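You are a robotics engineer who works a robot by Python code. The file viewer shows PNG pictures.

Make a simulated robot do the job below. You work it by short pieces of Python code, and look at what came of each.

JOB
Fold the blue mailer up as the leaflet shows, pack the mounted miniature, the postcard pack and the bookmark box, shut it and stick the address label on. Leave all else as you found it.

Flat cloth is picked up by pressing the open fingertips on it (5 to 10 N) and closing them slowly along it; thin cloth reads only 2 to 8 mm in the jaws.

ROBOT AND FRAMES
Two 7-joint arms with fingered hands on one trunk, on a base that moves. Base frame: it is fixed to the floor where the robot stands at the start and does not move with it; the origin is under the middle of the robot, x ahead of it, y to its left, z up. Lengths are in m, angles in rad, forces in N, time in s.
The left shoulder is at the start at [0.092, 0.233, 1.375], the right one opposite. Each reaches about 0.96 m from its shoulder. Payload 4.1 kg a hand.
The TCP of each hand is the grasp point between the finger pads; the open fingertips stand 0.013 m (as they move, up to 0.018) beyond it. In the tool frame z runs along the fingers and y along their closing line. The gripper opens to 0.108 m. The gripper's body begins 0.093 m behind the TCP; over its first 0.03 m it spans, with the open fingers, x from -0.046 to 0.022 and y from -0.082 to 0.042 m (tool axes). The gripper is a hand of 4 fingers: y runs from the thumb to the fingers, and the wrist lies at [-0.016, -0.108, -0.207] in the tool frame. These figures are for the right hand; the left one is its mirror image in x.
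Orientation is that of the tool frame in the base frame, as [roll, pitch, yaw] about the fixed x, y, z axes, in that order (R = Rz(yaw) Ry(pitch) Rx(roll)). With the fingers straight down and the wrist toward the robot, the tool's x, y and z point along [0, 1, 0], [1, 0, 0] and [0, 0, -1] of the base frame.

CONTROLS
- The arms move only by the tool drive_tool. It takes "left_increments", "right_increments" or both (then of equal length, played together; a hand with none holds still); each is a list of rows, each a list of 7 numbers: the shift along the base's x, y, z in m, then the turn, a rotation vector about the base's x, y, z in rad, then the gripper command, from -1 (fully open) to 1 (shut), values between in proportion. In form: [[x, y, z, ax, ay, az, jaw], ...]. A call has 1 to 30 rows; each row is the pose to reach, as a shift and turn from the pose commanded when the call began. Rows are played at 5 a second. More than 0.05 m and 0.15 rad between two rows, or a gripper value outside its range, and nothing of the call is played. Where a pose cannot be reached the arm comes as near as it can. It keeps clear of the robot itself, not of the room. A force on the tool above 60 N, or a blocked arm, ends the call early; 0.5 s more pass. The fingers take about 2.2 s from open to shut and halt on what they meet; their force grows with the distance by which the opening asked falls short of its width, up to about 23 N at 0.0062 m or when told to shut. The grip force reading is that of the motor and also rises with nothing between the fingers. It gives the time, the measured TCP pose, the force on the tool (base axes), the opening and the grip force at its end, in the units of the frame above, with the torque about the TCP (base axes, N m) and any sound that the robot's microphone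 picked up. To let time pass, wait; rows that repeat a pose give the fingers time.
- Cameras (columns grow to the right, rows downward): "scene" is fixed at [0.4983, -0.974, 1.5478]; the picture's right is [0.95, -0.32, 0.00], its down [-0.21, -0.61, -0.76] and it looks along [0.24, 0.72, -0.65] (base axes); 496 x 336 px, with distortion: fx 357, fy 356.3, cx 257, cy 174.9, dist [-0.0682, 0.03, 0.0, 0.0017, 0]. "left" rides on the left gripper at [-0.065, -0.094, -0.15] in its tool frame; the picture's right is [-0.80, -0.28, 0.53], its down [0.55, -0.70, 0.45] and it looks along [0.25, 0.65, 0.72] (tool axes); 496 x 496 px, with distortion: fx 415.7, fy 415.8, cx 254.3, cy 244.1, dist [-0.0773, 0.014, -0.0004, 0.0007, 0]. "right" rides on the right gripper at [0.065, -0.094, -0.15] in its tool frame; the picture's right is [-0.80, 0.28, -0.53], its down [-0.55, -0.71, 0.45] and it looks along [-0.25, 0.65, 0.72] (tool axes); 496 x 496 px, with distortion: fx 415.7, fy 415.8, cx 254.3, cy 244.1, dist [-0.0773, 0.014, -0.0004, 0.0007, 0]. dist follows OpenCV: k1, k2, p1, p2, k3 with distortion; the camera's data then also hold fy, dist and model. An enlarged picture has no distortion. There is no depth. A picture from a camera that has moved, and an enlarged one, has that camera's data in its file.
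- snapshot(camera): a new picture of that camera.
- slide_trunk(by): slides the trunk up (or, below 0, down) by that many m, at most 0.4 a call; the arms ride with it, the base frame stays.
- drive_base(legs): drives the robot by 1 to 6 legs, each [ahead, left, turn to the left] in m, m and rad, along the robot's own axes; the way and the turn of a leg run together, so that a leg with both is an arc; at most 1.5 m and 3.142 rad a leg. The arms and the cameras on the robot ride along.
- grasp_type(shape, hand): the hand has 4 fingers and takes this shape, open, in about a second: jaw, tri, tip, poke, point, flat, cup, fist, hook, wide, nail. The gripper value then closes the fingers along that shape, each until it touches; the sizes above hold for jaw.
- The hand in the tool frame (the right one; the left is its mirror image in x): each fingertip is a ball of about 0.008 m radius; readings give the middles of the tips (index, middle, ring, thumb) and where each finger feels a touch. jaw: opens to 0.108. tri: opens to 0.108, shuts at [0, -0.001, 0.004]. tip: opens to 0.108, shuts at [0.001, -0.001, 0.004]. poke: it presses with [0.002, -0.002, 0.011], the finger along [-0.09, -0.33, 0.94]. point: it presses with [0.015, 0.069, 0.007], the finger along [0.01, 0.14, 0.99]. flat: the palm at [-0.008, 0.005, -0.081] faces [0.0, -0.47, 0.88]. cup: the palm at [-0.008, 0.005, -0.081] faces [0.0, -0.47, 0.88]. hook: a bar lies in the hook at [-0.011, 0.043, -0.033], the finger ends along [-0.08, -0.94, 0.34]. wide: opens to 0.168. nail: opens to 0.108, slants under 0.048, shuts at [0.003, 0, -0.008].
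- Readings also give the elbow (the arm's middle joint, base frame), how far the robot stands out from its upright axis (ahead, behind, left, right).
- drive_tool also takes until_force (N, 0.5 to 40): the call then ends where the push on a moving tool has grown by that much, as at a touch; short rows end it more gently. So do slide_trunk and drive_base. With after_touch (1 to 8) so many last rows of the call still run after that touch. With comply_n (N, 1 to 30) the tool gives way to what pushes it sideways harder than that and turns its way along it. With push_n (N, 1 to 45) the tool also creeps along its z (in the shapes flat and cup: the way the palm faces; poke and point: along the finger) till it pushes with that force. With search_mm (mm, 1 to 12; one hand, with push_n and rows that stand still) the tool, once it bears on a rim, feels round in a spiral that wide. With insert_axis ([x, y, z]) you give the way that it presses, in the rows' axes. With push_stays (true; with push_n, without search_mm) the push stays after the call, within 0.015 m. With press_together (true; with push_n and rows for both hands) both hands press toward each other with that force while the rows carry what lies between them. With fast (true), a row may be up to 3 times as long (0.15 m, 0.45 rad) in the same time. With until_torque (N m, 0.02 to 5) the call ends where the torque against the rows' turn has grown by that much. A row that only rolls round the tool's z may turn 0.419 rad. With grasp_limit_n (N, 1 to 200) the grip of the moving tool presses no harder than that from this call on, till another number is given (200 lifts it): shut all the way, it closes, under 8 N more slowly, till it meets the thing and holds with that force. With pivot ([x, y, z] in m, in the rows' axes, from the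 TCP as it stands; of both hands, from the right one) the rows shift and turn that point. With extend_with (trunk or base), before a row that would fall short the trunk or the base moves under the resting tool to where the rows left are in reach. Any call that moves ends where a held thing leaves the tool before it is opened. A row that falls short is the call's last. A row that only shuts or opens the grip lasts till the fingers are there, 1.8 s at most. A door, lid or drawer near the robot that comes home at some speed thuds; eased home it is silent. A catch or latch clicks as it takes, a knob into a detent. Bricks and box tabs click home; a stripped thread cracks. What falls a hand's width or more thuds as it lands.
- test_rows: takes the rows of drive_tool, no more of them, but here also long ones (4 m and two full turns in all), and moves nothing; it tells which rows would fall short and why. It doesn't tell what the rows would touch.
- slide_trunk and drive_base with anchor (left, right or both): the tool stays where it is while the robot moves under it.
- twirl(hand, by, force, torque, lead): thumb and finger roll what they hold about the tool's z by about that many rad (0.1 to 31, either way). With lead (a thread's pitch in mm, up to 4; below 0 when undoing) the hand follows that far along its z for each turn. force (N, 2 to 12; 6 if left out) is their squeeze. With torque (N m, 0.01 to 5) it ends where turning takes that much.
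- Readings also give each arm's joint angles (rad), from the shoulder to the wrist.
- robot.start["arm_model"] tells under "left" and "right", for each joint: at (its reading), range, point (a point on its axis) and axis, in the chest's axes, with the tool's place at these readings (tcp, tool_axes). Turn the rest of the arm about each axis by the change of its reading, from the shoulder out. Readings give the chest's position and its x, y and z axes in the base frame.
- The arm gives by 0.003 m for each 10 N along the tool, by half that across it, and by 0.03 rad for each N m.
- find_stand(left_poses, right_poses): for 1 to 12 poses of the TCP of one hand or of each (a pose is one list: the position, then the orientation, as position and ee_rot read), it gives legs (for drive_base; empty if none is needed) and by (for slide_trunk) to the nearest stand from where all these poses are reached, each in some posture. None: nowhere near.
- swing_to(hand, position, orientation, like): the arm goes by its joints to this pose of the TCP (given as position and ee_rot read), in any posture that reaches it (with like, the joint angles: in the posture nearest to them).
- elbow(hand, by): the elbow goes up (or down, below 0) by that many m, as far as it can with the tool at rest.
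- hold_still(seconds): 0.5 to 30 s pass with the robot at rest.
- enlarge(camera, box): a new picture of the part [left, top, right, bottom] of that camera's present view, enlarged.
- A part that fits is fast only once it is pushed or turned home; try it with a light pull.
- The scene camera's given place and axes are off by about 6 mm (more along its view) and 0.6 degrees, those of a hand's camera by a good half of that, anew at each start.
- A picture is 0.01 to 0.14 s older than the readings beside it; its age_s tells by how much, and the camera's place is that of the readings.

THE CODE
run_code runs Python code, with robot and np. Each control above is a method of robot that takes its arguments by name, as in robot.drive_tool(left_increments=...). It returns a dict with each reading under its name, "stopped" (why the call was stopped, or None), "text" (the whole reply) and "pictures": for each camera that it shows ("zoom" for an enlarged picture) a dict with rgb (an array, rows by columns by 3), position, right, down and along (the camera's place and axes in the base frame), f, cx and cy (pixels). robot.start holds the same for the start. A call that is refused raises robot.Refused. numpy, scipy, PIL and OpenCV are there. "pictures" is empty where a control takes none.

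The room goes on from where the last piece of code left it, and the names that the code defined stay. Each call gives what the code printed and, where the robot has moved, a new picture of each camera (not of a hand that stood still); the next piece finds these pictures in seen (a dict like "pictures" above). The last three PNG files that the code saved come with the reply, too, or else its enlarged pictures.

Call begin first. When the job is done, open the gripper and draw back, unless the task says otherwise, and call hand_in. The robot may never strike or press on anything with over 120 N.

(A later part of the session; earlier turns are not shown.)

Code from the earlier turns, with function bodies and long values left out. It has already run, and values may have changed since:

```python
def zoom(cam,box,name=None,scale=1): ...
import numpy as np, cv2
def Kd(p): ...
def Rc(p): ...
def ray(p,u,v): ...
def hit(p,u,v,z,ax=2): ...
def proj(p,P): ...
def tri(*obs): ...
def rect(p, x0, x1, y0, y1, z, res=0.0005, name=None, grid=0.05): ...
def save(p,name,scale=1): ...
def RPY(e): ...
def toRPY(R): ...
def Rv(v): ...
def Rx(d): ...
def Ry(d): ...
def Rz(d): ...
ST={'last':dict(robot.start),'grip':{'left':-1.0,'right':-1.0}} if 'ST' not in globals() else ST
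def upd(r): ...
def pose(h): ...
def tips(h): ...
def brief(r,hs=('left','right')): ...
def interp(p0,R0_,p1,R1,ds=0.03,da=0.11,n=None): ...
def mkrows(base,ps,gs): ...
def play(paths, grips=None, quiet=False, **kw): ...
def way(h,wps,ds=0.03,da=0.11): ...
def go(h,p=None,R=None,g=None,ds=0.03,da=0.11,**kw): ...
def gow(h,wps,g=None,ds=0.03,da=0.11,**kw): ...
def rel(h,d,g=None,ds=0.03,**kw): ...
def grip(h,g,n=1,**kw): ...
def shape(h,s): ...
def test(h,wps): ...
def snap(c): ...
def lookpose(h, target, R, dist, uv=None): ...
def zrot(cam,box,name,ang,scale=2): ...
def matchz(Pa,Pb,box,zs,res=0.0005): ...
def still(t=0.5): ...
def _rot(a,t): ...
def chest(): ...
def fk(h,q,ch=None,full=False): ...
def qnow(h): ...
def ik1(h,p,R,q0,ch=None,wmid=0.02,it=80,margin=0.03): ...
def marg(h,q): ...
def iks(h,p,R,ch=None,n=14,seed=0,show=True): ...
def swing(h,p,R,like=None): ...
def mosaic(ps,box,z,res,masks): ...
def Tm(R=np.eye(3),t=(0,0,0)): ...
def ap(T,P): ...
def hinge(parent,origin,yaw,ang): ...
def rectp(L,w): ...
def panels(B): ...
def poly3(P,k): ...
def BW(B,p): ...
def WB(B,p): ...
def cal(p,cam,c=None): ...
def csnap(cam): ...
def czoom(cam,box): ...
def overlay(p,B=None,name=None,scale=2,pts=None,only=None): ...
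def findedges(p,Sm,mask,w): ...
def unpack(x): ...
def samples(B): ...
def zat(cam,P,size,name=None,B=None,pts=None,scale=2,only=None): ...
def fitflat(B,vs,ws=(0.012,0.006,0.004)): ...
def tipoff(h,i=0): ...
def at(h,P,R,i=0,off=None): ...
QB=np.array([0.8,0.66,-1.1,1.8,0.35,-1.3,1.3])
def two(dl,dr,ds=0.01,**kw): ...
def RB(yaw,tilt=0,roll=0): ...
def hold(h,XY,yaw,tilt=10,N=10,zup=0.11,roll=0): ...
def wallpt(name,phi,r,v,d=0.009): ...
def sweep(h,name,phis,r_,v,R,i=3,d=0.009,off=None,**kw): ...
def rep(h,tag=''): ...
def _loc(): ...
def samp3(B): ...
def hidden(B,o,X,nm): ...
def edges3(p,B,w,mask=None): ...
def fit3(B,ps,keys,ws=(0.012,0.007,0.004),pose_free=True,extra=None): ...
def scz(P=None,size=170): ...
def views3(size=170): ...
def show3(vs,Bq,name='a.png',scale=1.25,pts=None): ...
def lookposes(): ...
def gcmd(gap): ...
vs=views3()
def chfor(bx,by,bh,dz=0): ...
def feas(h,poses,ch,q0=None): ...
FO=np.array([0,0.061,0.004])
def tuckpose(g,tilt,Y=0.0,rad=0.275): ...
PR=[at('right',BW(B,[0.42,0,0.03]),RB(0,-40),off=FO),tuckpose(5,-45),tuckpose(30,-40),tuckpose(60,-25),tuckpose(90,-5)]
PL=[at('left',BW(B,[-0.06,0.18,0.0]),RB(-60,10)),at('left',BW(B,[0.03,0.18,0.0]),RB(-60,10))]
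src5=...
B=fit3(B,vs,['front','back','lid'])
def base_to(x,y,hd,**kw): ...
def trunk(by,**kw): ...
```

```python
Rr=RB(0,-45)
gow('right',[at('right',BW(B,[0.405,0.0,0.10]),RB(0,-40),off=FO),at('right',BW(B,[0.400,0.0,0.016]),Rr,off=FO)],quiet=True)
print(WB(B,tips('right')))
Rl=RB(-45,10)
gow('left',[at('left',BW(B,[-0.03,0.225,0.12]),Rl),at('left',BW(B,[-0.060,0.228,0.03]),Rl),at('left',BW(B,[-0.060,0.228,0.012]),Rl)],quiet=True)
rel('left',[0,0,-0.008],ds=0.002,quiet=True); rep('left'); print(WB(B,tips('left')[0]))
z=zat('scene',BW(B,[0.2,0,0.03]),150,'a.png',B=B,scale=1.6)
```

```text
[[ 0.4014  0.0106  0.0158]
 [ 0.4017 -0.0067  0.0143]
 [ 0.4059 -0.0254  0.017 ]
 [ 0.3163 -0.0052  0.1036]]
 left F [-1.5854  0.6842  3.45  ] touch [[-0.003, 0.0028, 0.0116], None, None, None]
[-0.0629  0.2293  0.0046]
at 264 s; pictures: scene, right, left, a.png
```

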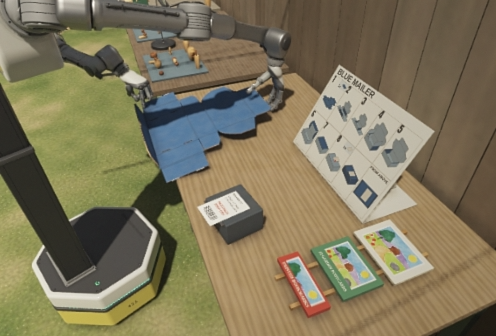

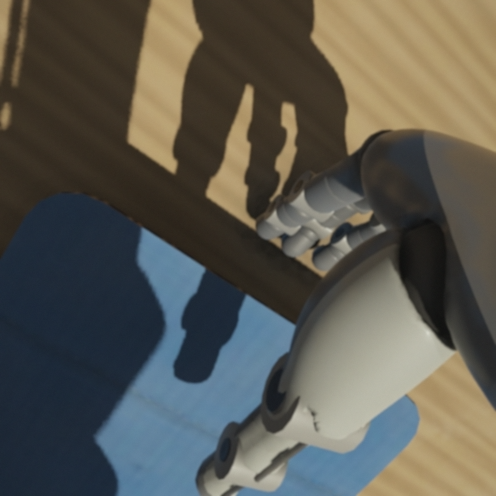

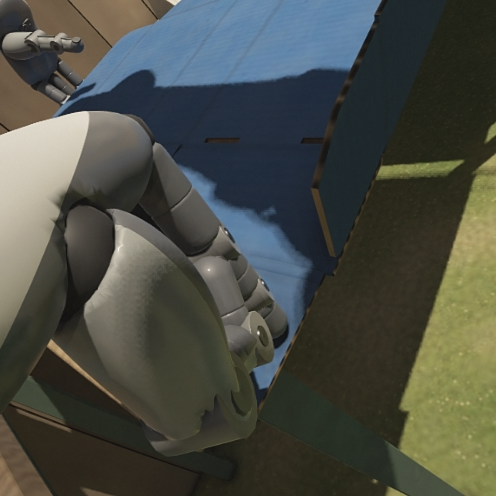

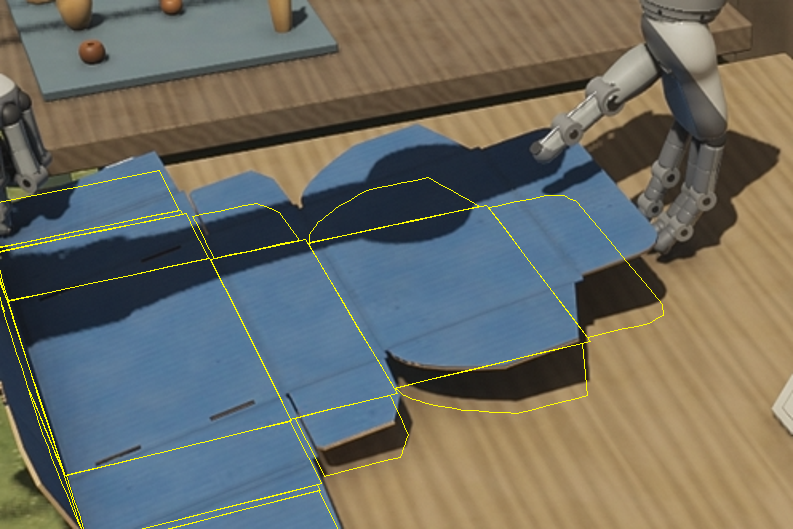

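```python
go('right',*at('right',BW(B,[0.357,0.0,0.016]),Rr,off=FO),ds=0.012,quiet=True)
rel('left',[0,0,0.03],ds=0.005,quiet=True)
hold('left',(0.035,0.19),-55,20,10,zup=0.05)
rep('right')
B['ang'].update(back=5,lid=2)
vs=views3(); B=fit3(B,vs,['back','lid']); show3(vs,B)
```

```text
hold left [0.0343 0.1879 0.0091] [-0.35, -1.27, 8.51]
 right F [ 0.6027  0.1576 -0.19  ] touch [[0.0085, 0.0446, -0.0104], None, None, None]
fit x=0.5026(0.0005) y=0.2025(0.0005) yaw=2.4(0.1) back=3.9(0.2) lid=4.8(0.4) n [38, 1, 14] med 0.2mm
at 276 s; pictures: scene, right, left, a.png
```

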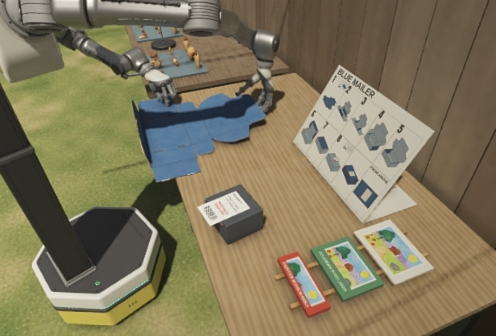

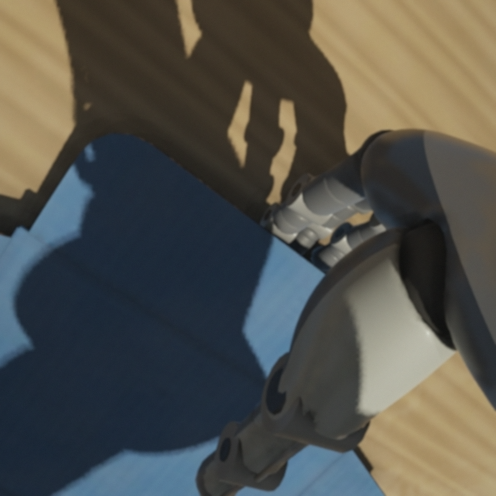

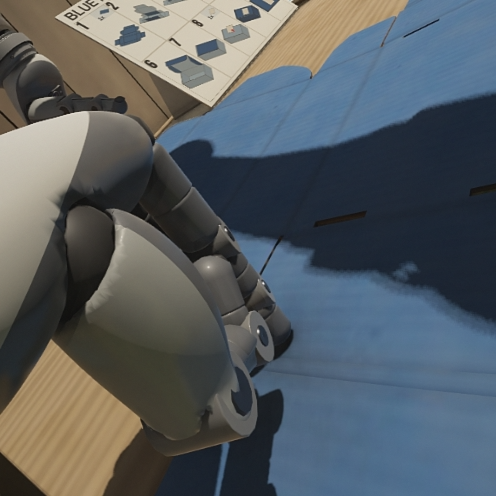

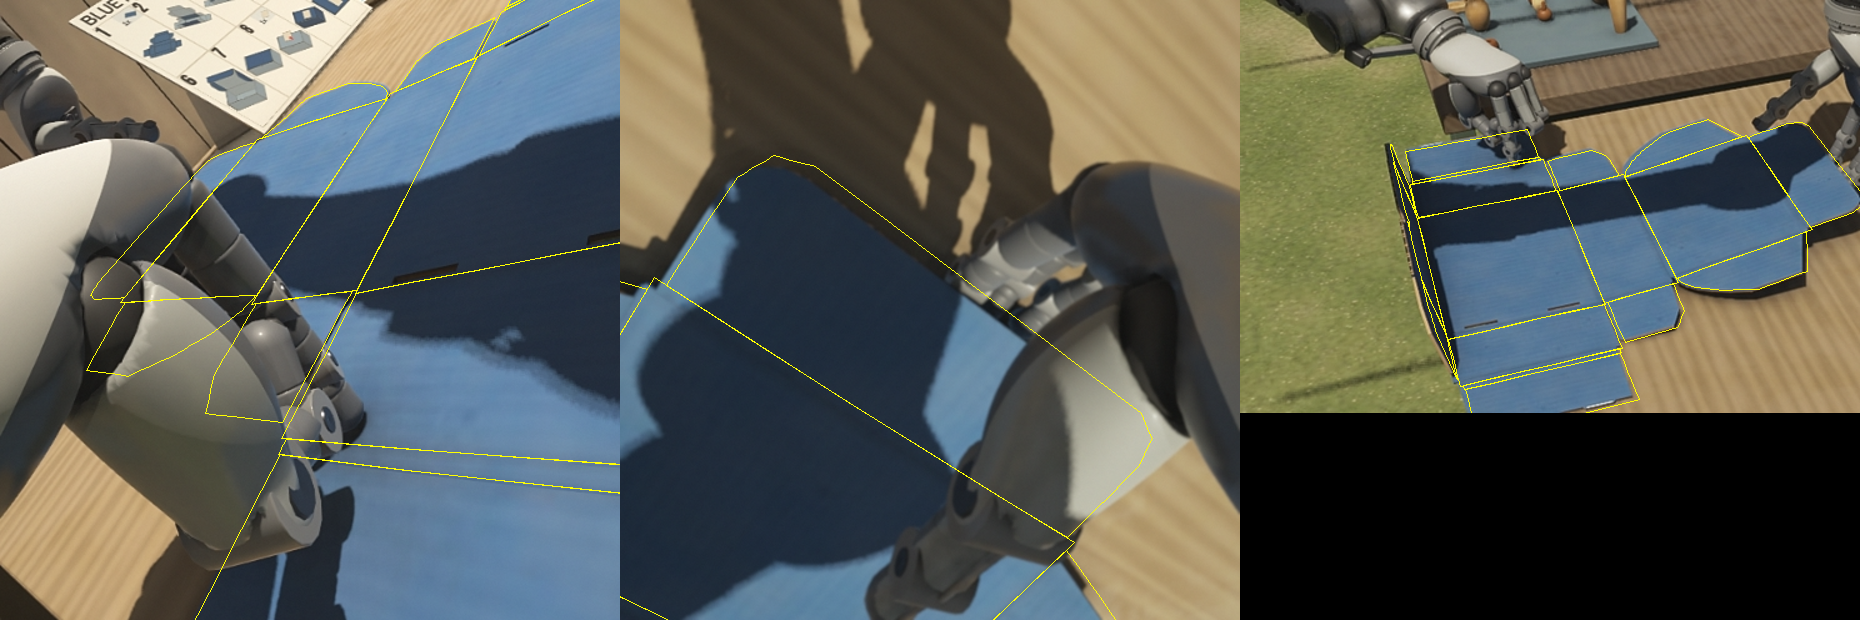

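```python
rel('left',[0,0,-0.0015],quiet=True)
gs=np.arange(5,46,4.)
path=[tuckpose(g,-45,0.0,np.interp(g,[3,35],[0.296,0.273])) for g in gs]
play({'right':path},quiet=True); r=rep('right'); print(r['left_mean force'])
B['ang'].update(back=28,lid=24,tuck=6)
vs=views3(200); fit3(B,vs,['back','lid','tuck']); show3(vs,B)
```

```text
right F [ 0.9263 -0.3399 -0.63  ] touch [[0.0082, 0.0453, 0.0072], None, None, None]
[0.75, -2.2, 13.68]
fit x=0.4947(0.0002) y=0.2041(0.0004) yaw=1.3(0.1) back=34.4(0.4) lid=19.1(0.6) tuck=3.2(0.6) n [20, 29, 84] med 0.4mm
at 281 s; pictures: scene, right, a.png
```

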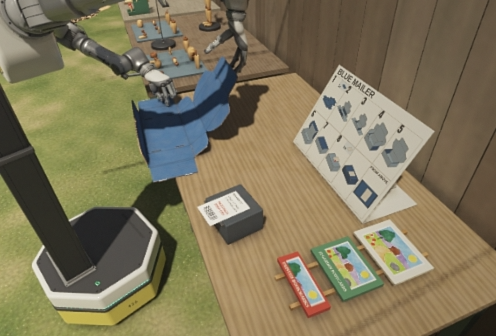

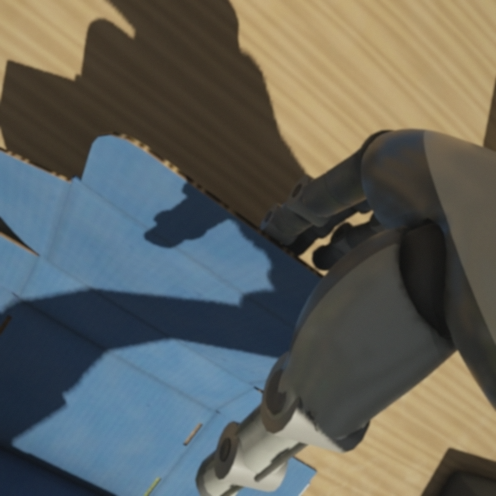

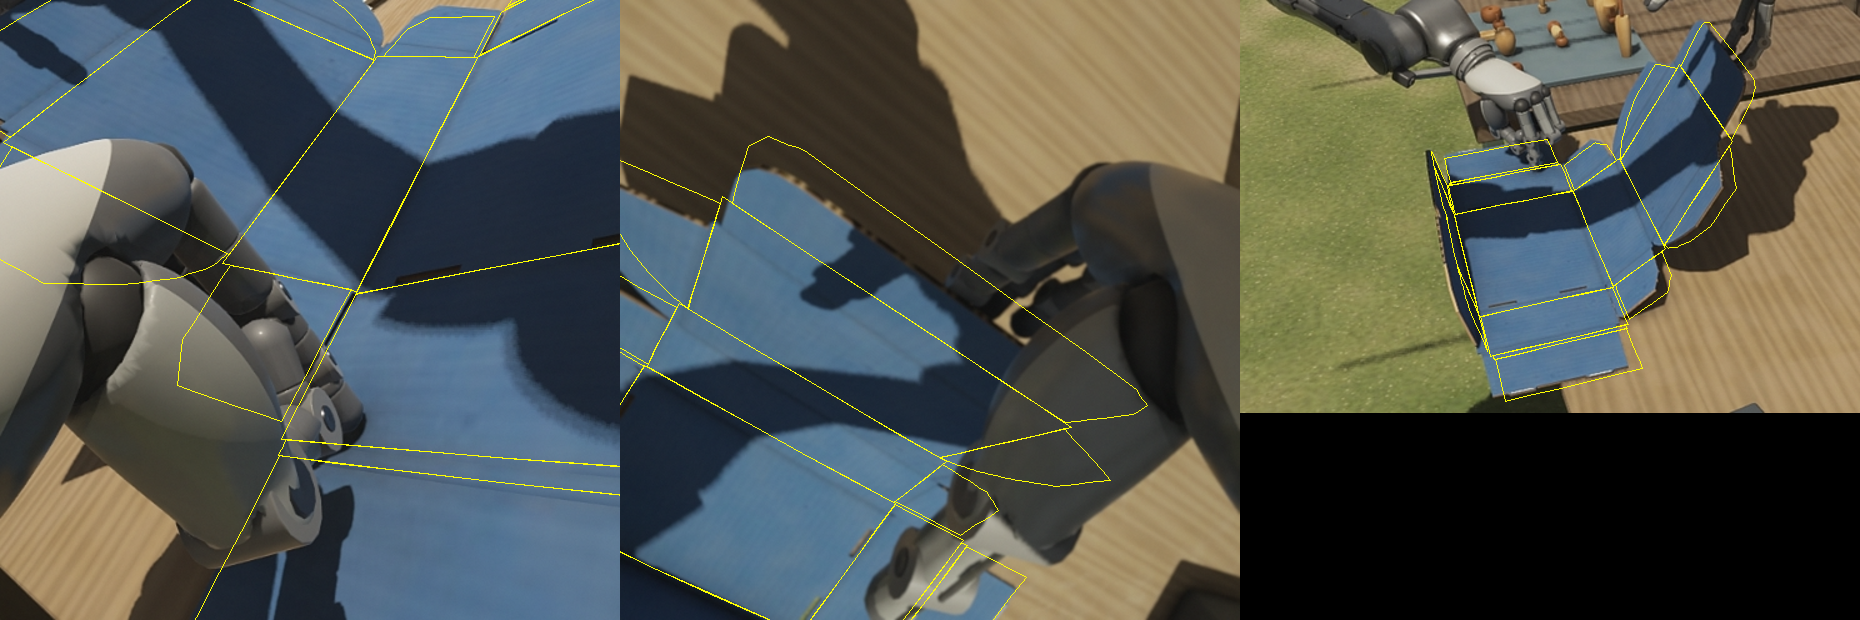

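```python
B.update(x=0.4947,y=0.2041,yaw=1.3)
gs=np.arange(48,77,4.)
path=[tuckpose(g,np.interp(g,[48,76],[-45,-40]),np.interp(g,[44,64],[0,0.06]),0.274) for g in gs]
play({'right':path},quiet=True); r=rep('right'); print(r['left_mean force'],qnow('right'))
B['ang'].update(back=62,lid=20,tuck=4)
vs=views3(200); B=fit3(B,vs,['back','lid','tuck']); show3(vs,B)
```

```text
right F [ 1.3501 -0.4507  0.41  ] touch [[0.0079, 0.0484, 0.0087], None, None, None]
[0.41, -1.39, 14.06] [ 1.735  1.297 -1.632  2.318  1.81  -1.267  1.709]
fit x=0.4943(0.0002) y=0.2127(0.0006) yaw=1.4(0.1) back=64.9(0.4) lid=19.9(0.6) tuck=4.4(0.8) n [2, 14, 108] med 0.4mm
at 284 s; pictures: scene, right, a.png
```

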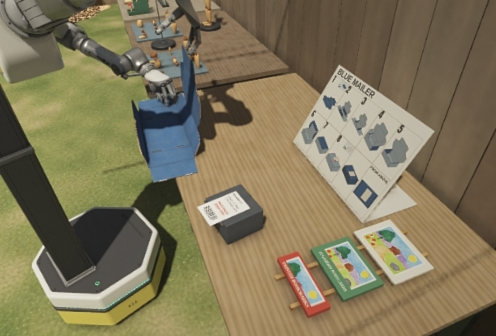

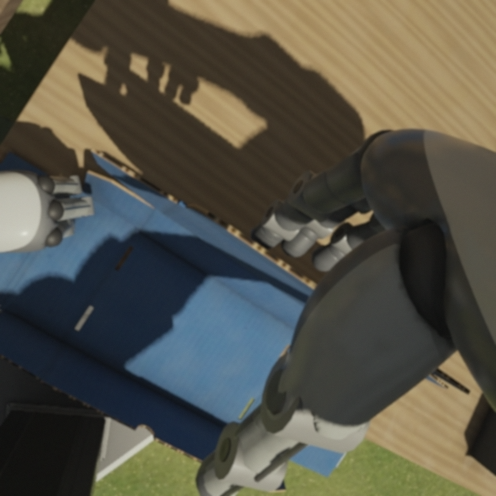

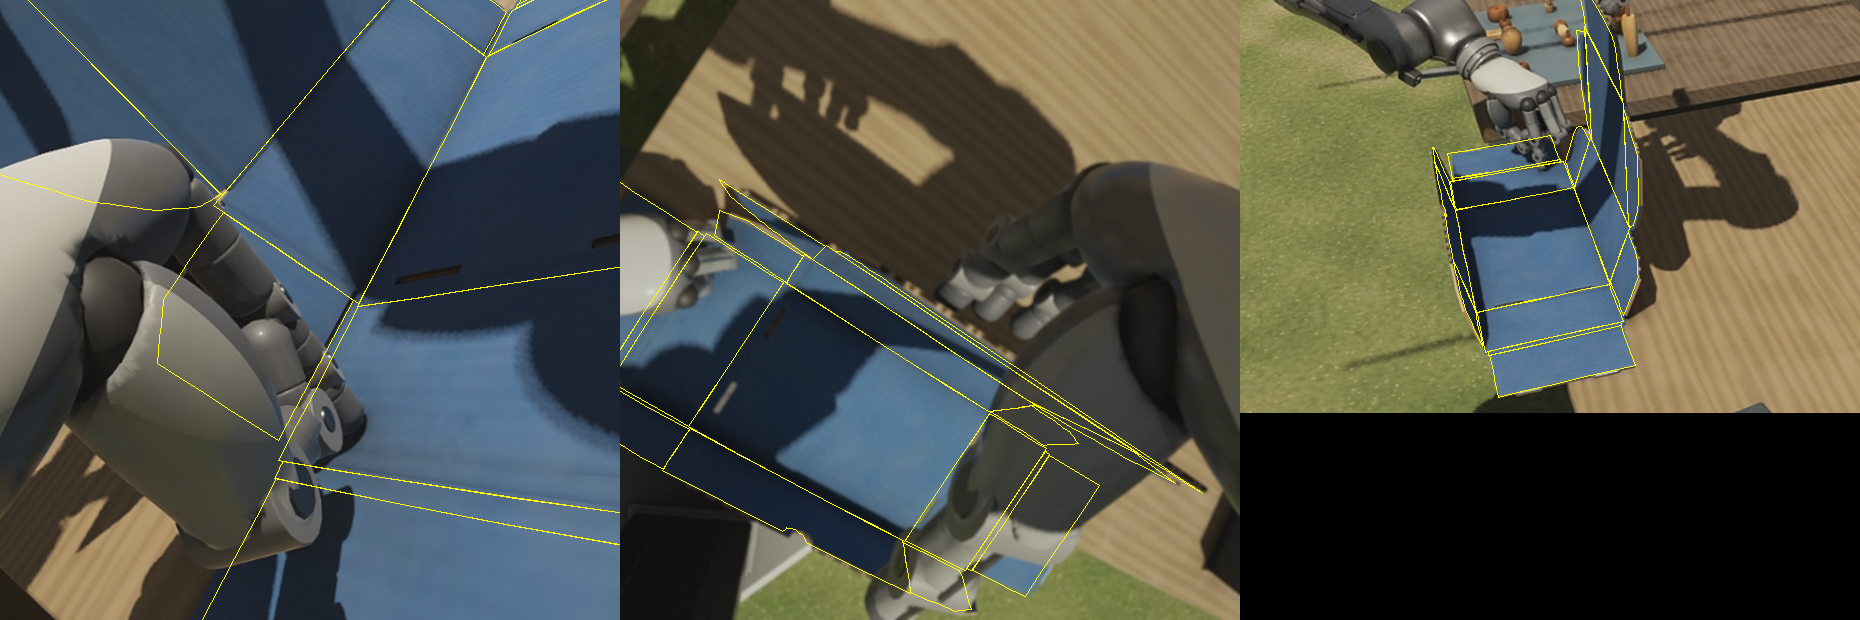

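```python
B['y']=0.204
play({'right':[tuckpose(g,-40,0.06,0.274) for g in (80,83,86)]},quiet=True); print(qnow('right'))
play({'right':[tuckpose(g,-40,0.06,0.278) for g in np.arange(82,31,-4.)]+[tuckpose(32,-40,0.06,r_) for r_ in (0.295,0.315,0.33)]},quiet=True)
rep('right')
rel('right',[0.0,0,0.09],quiet=True)
B['ang'].update(back=42,lid=0,tuck=0)
vs=views3(200); B=fit3(B,vs,['back','lid','tuck']); show3(vs,B)
```

```text
[ 1.768  1.309 -1.628  2.452  1.815 -1.25   1.824]
 right F [ 0.2074 -0.1052  0.21  ] touch None
fit x=0.4948(0.0002) y=0.2034(0.0003) yaw=1.5(0.1) back=37.1(0.4) lid=7.5(0.6) tuck=1.7(0.7) n [19, 40, 90] med 0.5mm
at 292 s; pictures: scene, right, a.png
```

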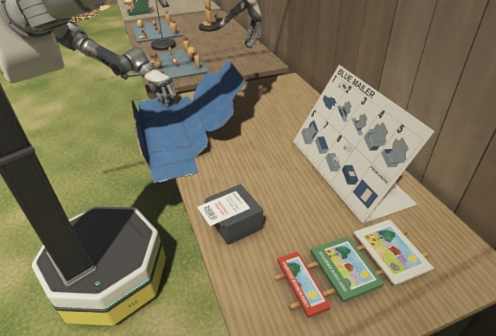

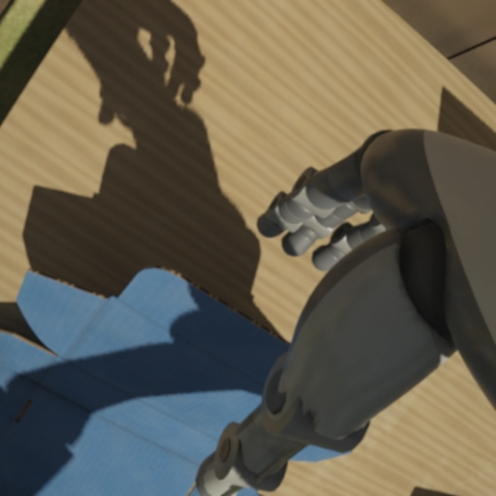

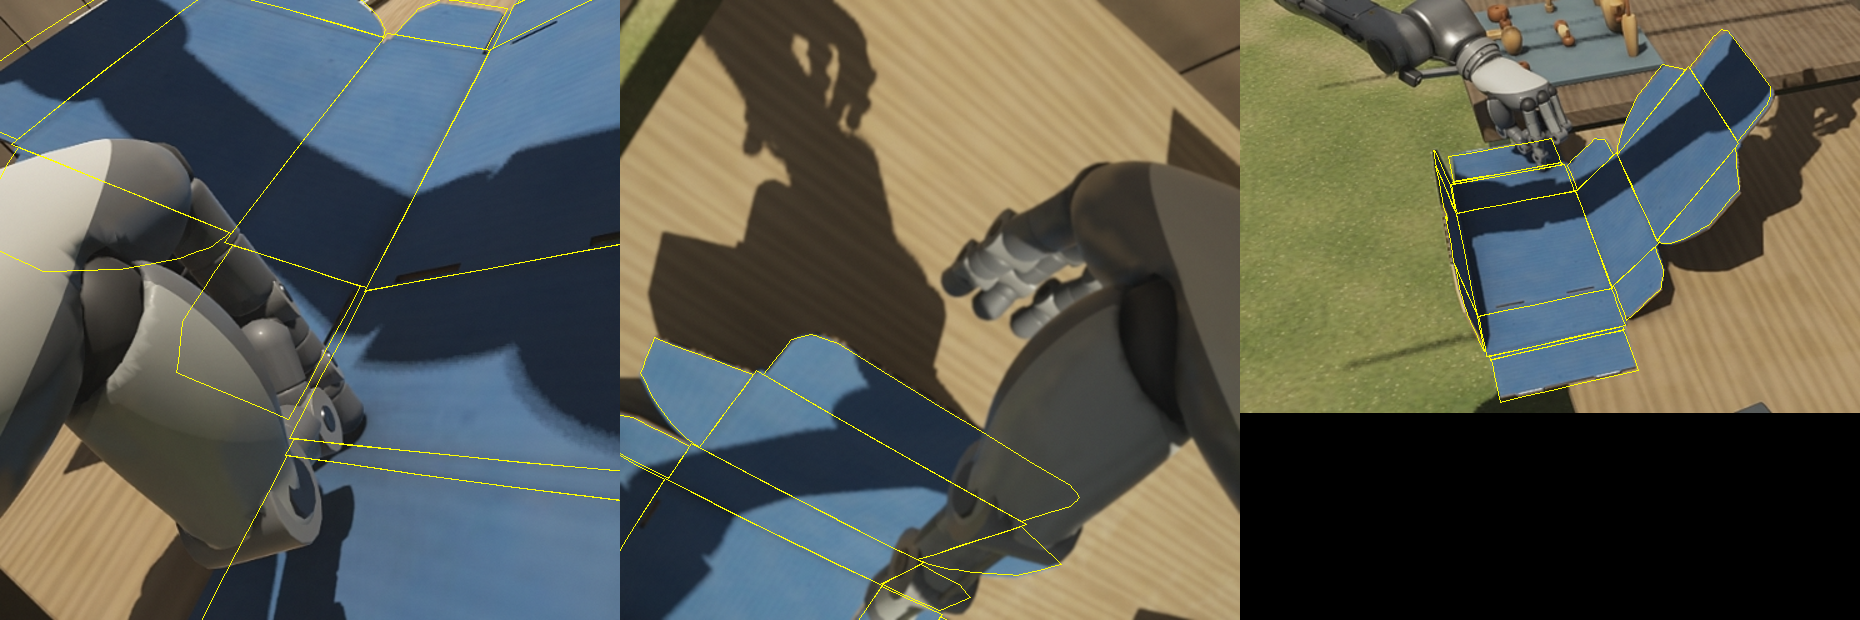

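```python
rel('left',[0,0.02,0.07],quiet=True)
go('right',*tuckpose(58,-20,0.06,0.37),quiet=True)
trunk(0.06,anchor='both'); base_to(-0.07,0.25,12,anchor='both')
print(qnow('left'),qnow('right'))
print(feas('right',[tuckpose(g,t,0.07,r_) for g,t,r_ in ((36,-20,0.32),(38,-25,0.278),(70,-25,0.275),(100,-22,0.275),(140,-18,0.275))],chest(),qnow('right')))
```

```text
chest [0.0952, 0.2504, 1.3655] None
base [-0.0728, 0.2504, 0.211] None
[ 0.808  0.716 -1.339  1.62   0.925 -0.23   0.091] [ 1.646  0.717 -1.646  1.326  1.555 -1.173  1.154]
['0.57/j4', '0.77/j6', '0.73/j6', '0.29/j4', '--']
at 302 s; pictures: scene, right, left
```

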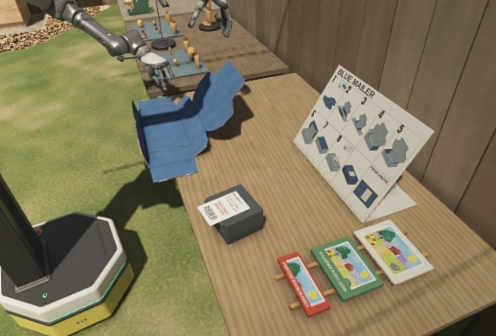

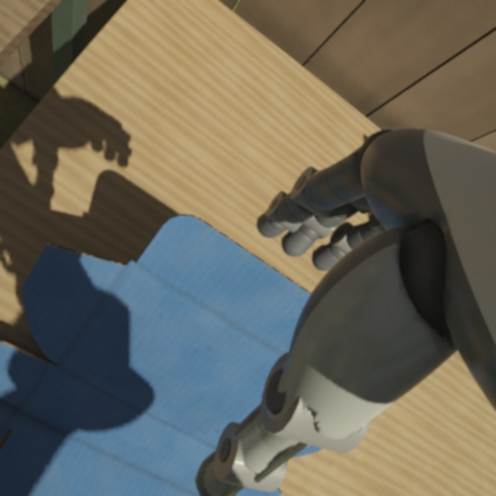

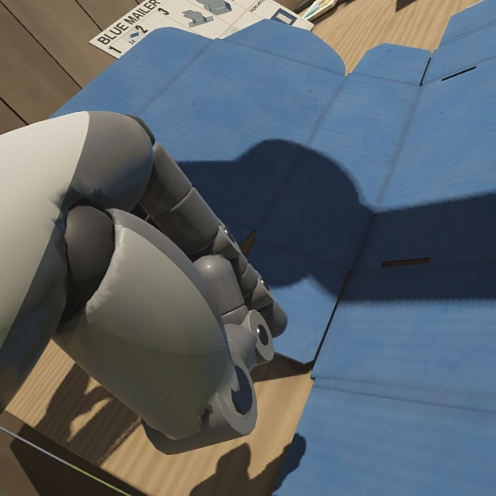

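```python
HL=[at('left',BW(B,[0.04,0.225,0.01]),RB(-55,25))]
for st in [(-0.07,0.2,0,0),(-0.12,0.25,12,0),(-0.12,0.25,5,0.05),(-0.15,0.25,10,0.05),(-0.1,0.15,5,0.05)]:
  for te in (-18,-35):
    ch=chfor(*st); print(st,te,feas('right',[tuckpose(g,t,0.07,r_) for g,t,r_ in ((38,-10,0.32),(38,-15,0.278),(70,-20,0.275),(100,te,0.275),(120,te,0.275),(138,te,0.275))],ch,qnow('right')),feas('left',HL,ch,qnow('left')))
```

```text
(-0.07, 0.2, 0, 0) -18 ['--', '--', '0.77/j6', '0.52/j4', '0.29/j4', '0.19/j4'] ['0.98/j4']
(-0.07, 0.2, 0, 0) -35 ['--', '--', '0.77/j6', '0.73/j6', '0.48/j4', '0.33/j4'] ['0.98/j4']
(-0.12, 0.25, 12, 0) -18 ['0.56/j4', '0.70/j4', '0.74/j6', '0.39/j4', '0.15/j4', '0.05/j4'] ['0.83/j3']
(-0.12, 0.25, 12, 0) -35 ['0.56/j4', '0.70/j4', '0.74/j6', '0.64/j4', '0.35/j4', '0.20/j4'] ['0.83/j3']
(-0.12, 0.25, 5, 0.05) -18 ['--', '--', '--', '--', '--', '--'] ['0.92/j3']
(-0.12, 0.25, 5, 0.05) -35 ['--', '--', '--', '--', '--', '--'] ['0.92/j3']
(-0.15, 0.25, 10, 0.05) -18 ['--', '--', '--', '--', '--', '--'] ['0.63/j4']
(-0.15, 0.25, 10, 0.05) -35 ['--', '--', '--', '--', '--', '--'] ['0.63/j4']
(-0.1, 0.15, 5, 0.05) -18 ['--', '--', '--', '--', '--', '--'] ['0.94/j3']
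(-0.1, 0.15, 5, 0.05) -35 ['--', '--', '--', '--', '--', '--'] ['0.94/j3']
at 302 s; pictures: none, as the robot has not moved
```

```python
base_to(-0.115,0.24,11,anchor='both')
hold('left',(0.04,0.222),-55,25,14,zup=0.06)
gow('right',[tuckpose(46,-12,0.07,0.345),tuckpose(38,-12,0.07,0.32),tuckpose(37,-17,0.07,0.285)],ds=0.02,quiet=True)
gs=np.arange(40,101,4.)
play({'right':[tuckpose(g,np.interp(g,[38,70,100],[-17,-22,-35]),0.07,np.interp(g,[38,55],[0.284,0.274])) for g in gs]},quiet=True)
r=rep('right'); print(r['left_mean force'],qnow('right'))
B['ang'].update(back=88,lid=24,tuck=4)
vs=views3(200); B=fit3(B,vs,['back','lid','tuck']); show3(vs,B)
```

```text
base [-0.1136, 0.2416, 0.188] None
hold left [0.038  0.2181 0.0076] [1.84, -0.13, 12.67]
t=314.5 stop=None
  r p=[0.7657 0.2792 1.0422] e=[-168.1    0.1   91.5] F=[-0.7  0.8 -0.3] gap=0.1029 gf=0.1
  | left_touch: [[-0.0054, 0.003, 0.011], -, -, -]
  | right hand out of reach, approached as far as the arm can: row 8 (row 8: the arm is stretched; short by 0.007 m and 0.0 rad)
Traceback (most recent call last):
  File "code59", line 4, in <module>
    gow('right',[tuckpose(46,-12,0.07,0.345),tuckpose(38,-12,0.07,0.32),tuckpose(37,-17,0.07,0.285)],ds=0.02,quiet=True)
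    ~~~^^^^^^^^^^^^^^^^^^^^^^^^^^^^^^^^^^^^^^^^^^^^^^^^^^^^^^^^^^^^^^^^^^^^^^^^^^^^^^^^^^^^^^^^^^^^^^^^^^^^^^^^^^^^^^^^^
RuntimeError: short of reach
at 315 s; pictures: scene, right, left
```

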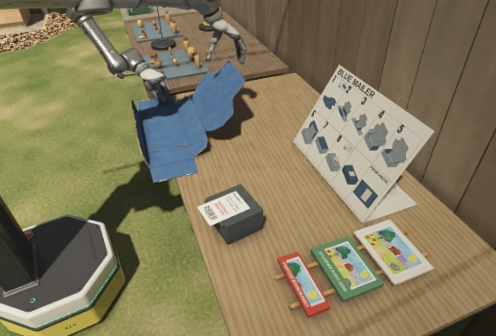

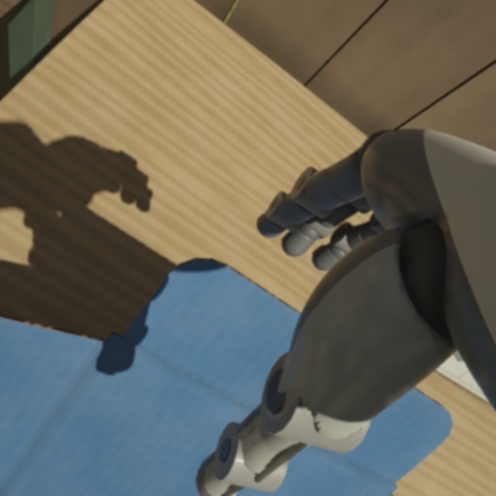

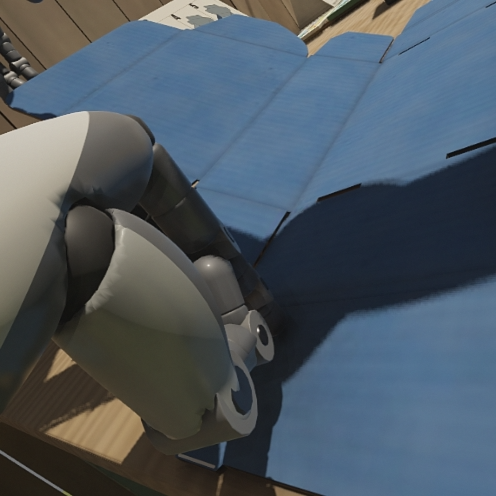

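```python
wp=[at('right',BW(B,[0.318,0.04,0.225]),RB(0,0),off=FO),at('right',BW(B,[0.322,0.04,0.178]),RB(0,0),off=FO),tuckpose(40,-5,0.04,0.295)]
gow('right',wp,ds=0.02,quiet=True)
gs=np.arange(43,101,4.)
play({'right':[tuckpose(g,np.interp(g,[40,70,100],[-5,-22,-35]),np.interp(g,[40,60],[0.04,0.07]),np.interp(g,[40,60],[0.295,0.274])) for g in gs]},quiet=True)
r=rep('right'); print(r['left_mean force'],qnow('right'))
B['ang'].update(back=88,lid=24,tuck=4)
vs=views3(200); B=fit3(B,vs,['back','lid','tuck']); show3(vs,B)
```

```text
right F [0.6695 0.3526 0.25  ] touch [[0.0077, 0.0474, 0.0123], None, None, None]
[-1.92, -0.15, 10.97] [ 1.623  0.82  -1.606  1.845  1.648 -1.253  1.482]
fit x=0.4874(0.0002) y=0.2020(0.0003) yaw=-1.7(0.1) back=89.8(0.3) lid=17.3(0.6) tuck=-1.4(1.1) n [6, 71, 34] med 0.5mm
at 322 s; pictures: scene, right, a.png
```

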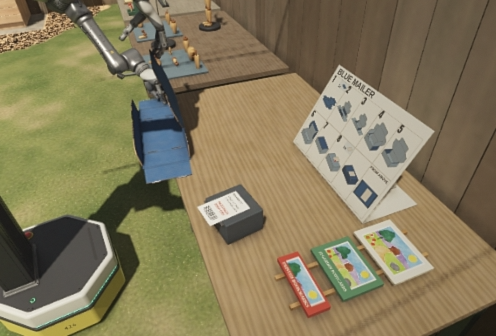

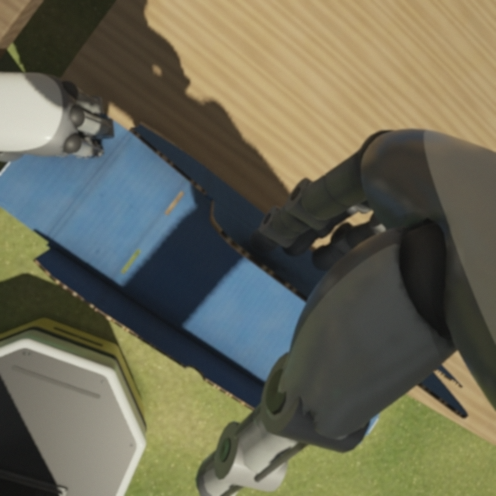

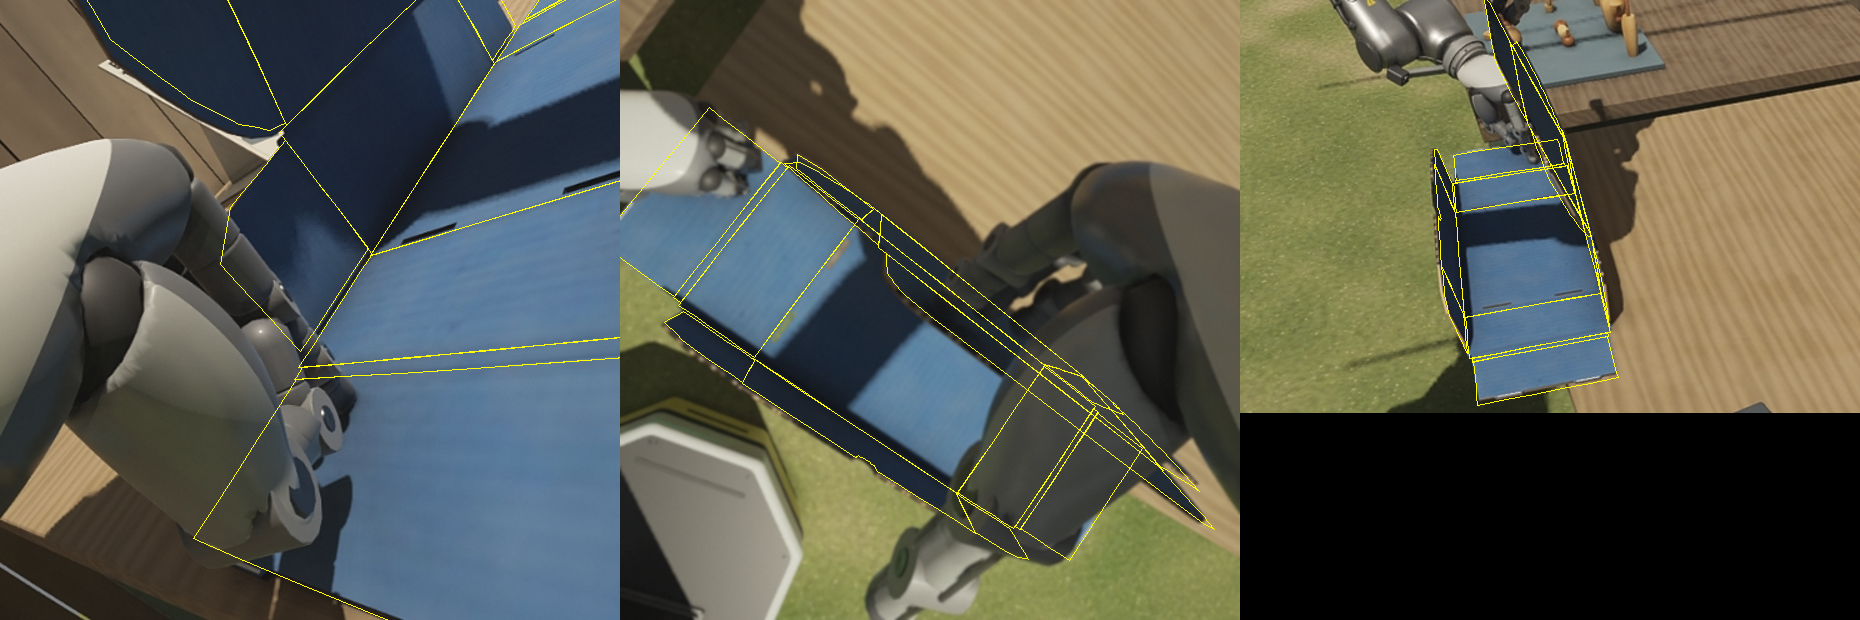

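```python
gs=np.arange(96,57,-4.)
play({'right':[tuckpose(g,np.interp(g,[40,70,100],[-5,-22,-35]),0.07,np.interp(g,[58,96],[0.28,0.274])) for g in gs]+[tuckpose(54,-12,0.07,0.29),tuckpose(54,-12,0.07,0.31)]},quiet=True)
rep('right')
rel('right',[0,0,0.07],quiet=True)
rel('left',[0,0.0,0.09],quiet=True); shape('left','jaw')
play({'left':way('left',[(BW(B,[-0.10,0.12,0.17]),RB(-10,0))]),'right':way('right',[(BW(B,[0.15,-0.12,0.34]),RB(10,-15)),(BW(B,[-0.02,-0.2,0.26]),RB(20,-10))])},quiet=True); still()
B['ang'].update(back=55,lid=5,tuck=0,front=80)
vs=views3(200); B=fit3(B,vs,['front','back','lid','tuck']); show3(vs,B)
```

```text
right F [-0.2149  0.1638  0.16  ] touch None
left jaw [[-0.0071, 0.0601, 0.0038], [0.0101, 0.0552, 0.0048], [0.0285, 0.0534, 0.0018], [0.0068, -0.0574, 0.0029]] None
fit x=0.4872(0.0002) y=0.2059(0.0002) yaw=-1.2(0.1) front=81.4(0.3) back=54.2(0.5) lid=8.1(0.8) tuck=0.3(0.9) n [90, 51, 85] med 0.6mm
at 334 s; pictures: scene, right, left, a.png
```

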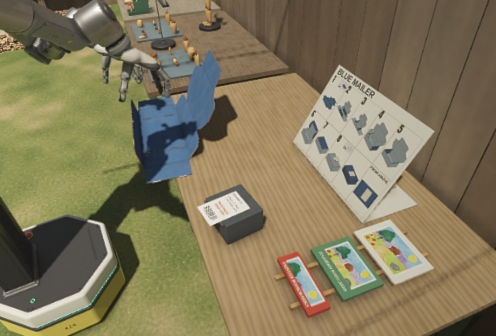

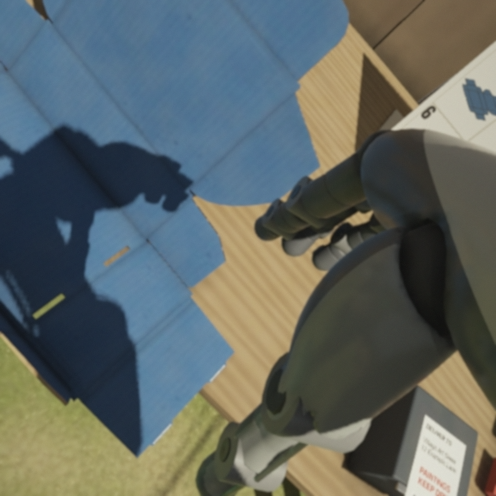

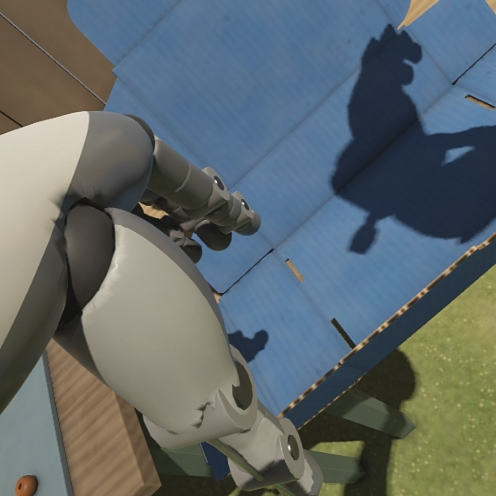

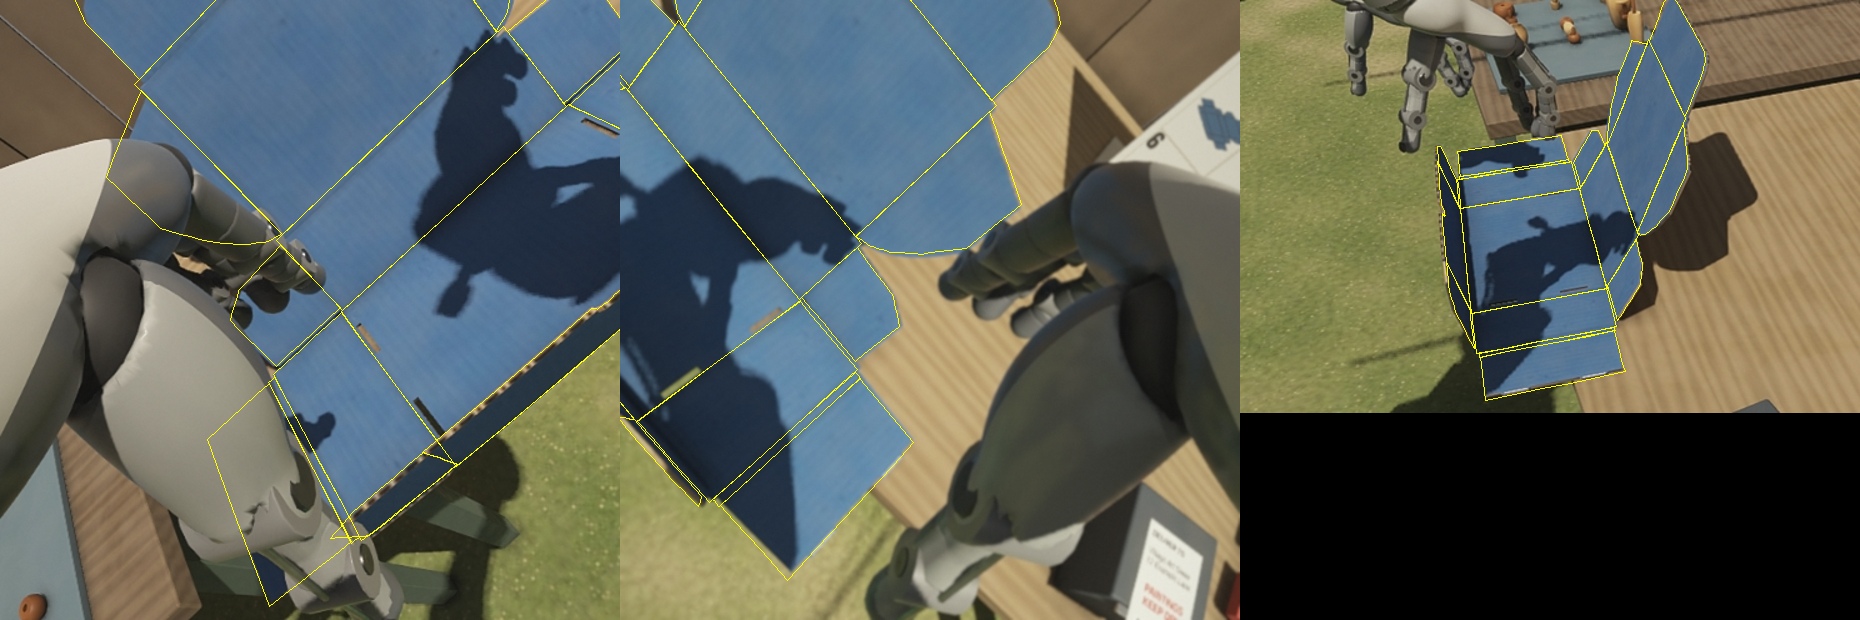

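```python
def drag(h,x,y,yaw,v=0.0,r_=0.047):
    global B
    Rg=RB(0,90-B['ang']['front']); G=wallpt('front',B['ang']['front'],r_,v,d=0)
    gow(h,[(G+[0,0,0.07],Rg)],g=gcmd(0.04),quiet=True); go(h,G,Rg,ds=0.015,quiet=True)
    r=upd(robot.drive_tool(**{h+'_increments':[[0,0,0,0,0,0,1.0]]*2},grasp_limit_n=12)); ST['grip'][h]=1.0; print('gap',r[h+'_finger_gap'])
    p,R=pose(h); Bn=dict(B,x=x,y=y,yaw=yaw)
    r=go(h,BW(Bn,WB(B,p))+[0,0,0.0005],Rz(yaw-B['yaw'])@R,ds=0.012,da=0.04,quiet=True); print(r[h+'_force'])
    upd(robot.drive_tool(**{h+'_increments':[[0,0,0,0,0,0,gcmd(0.04)]]*2})); ST['grip'][h]=gcmd(0.04)
    rel(h,[0,0,0.07],quiet=True); B=Bn
drag('left',0.55,0.205,3.0)
shape('left','poke')
play({'left':way('left',[(BW(B,[-0.10,0.12,0.17]),RB(-10,0))]),'right':way('right',[(BW(B,[-0.02,-0.2,0.26]),RB(20,-10))])},quiet=True); still()
vs=views3(200); B=fit3(B,vs,['front','back','lid','tuck']); show3(vs,B)
```

```text
gap 0.0002
[0.0, -0.5, 0.1]
left poke [[-0.0017, 0.0024, 0.0038], [0.0098, -0.0042, -0.0448], [0.027, -0.0079, -0.0536], [-0.0061, -0.0009, -0.0424]] None
fit x=0.5504(0.0004) y=0.2145(0.0003) yaw=4.0(0.1) front=89.1(10.7) back=59.8(0.9) lid=-0.9(1.3) tuck=6.1(2.4) n [32, 37, 49] med 0.8mm
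at 349 s; pictures: scene, right, left, a.png
```

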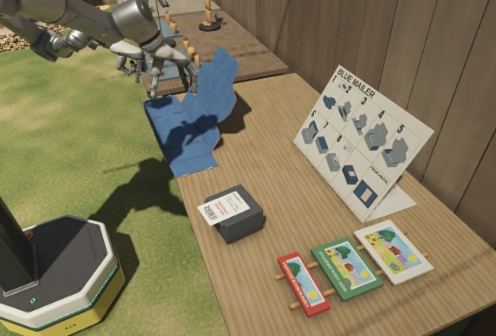

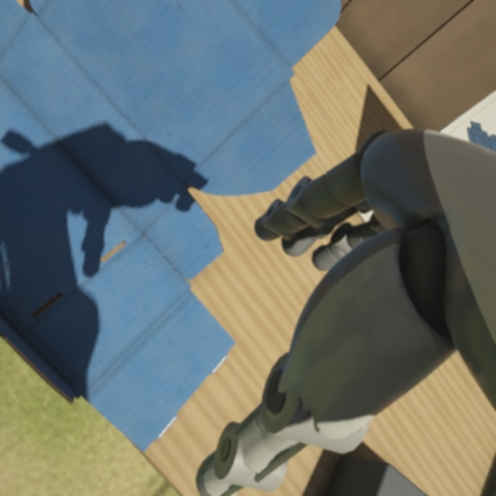

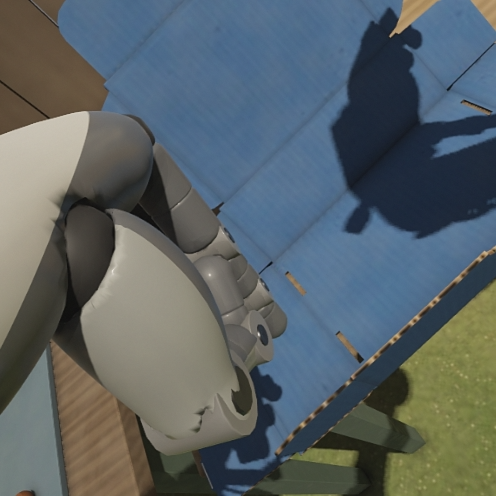

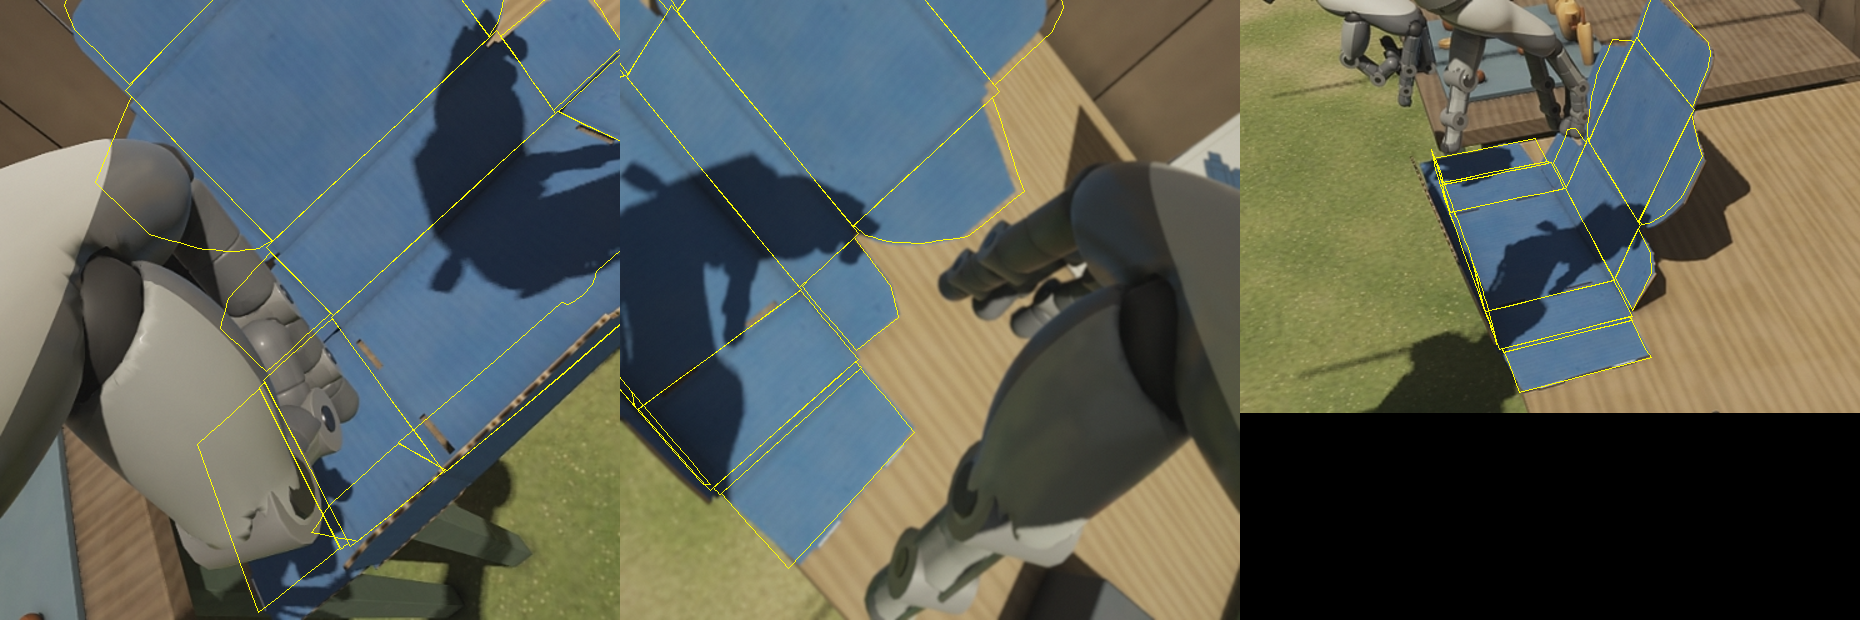

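```python
src6=r'''
import io,contextlib
def score(Bq,ps,w=0.002):
    return sum(len(edges3(p,Bq,w)[0]) for p in ps)
def fitm(B,ps,keys,starts=((0,0,0),(0,0,3),(0,0,-3),(0.007,0,0),(-0.007,0,0),(0,0.008,1.5),(0,-0.008,-1.5))):
    best=None
    with contextlib.redirect_stdout(io.StringIO()):
        for dx,dy,dh in starts:
            Bq=fit3(dict(B,x=B['x']+dx,y=B['y']+dy,yaw=B['yaw']+dh),ps,[],ws=(0.01,0.005)); s=score(Bq,ps)
            if best is None or s>best[0]: best=(s,Bq)
    Bq=fit3(best[1],ps,keys,ws=(0.007,0.004)) if keys else best[1]
    print('score',best[0],score(Bq,ps),'pose %.4f %.4f %.1f'%(Bq['x'],Bq['y'],Bq['yaw'])); return Bq
'''
open('/workdir/h6.py','w').write(src6); exec(src6)
B['ang'].update(front=81,back=54,lid=8,tuck=0)
B=fitm(B,vs,['front','back','lid','tuck']); show3(vs,B)
```

```text
fit x=0.5415(0.0002) y=0.2103(0.0002) yaw=6.7(0.1) front=80.0(0.3) back=56.9(0.7) lid=2.3(1.1) tuck=5.9(1.6) n [99, 49, 37] med 0.6mm
score 68 76 pose 0.5415 0.2103 6.7
at 349 s; pictures: a.png
```

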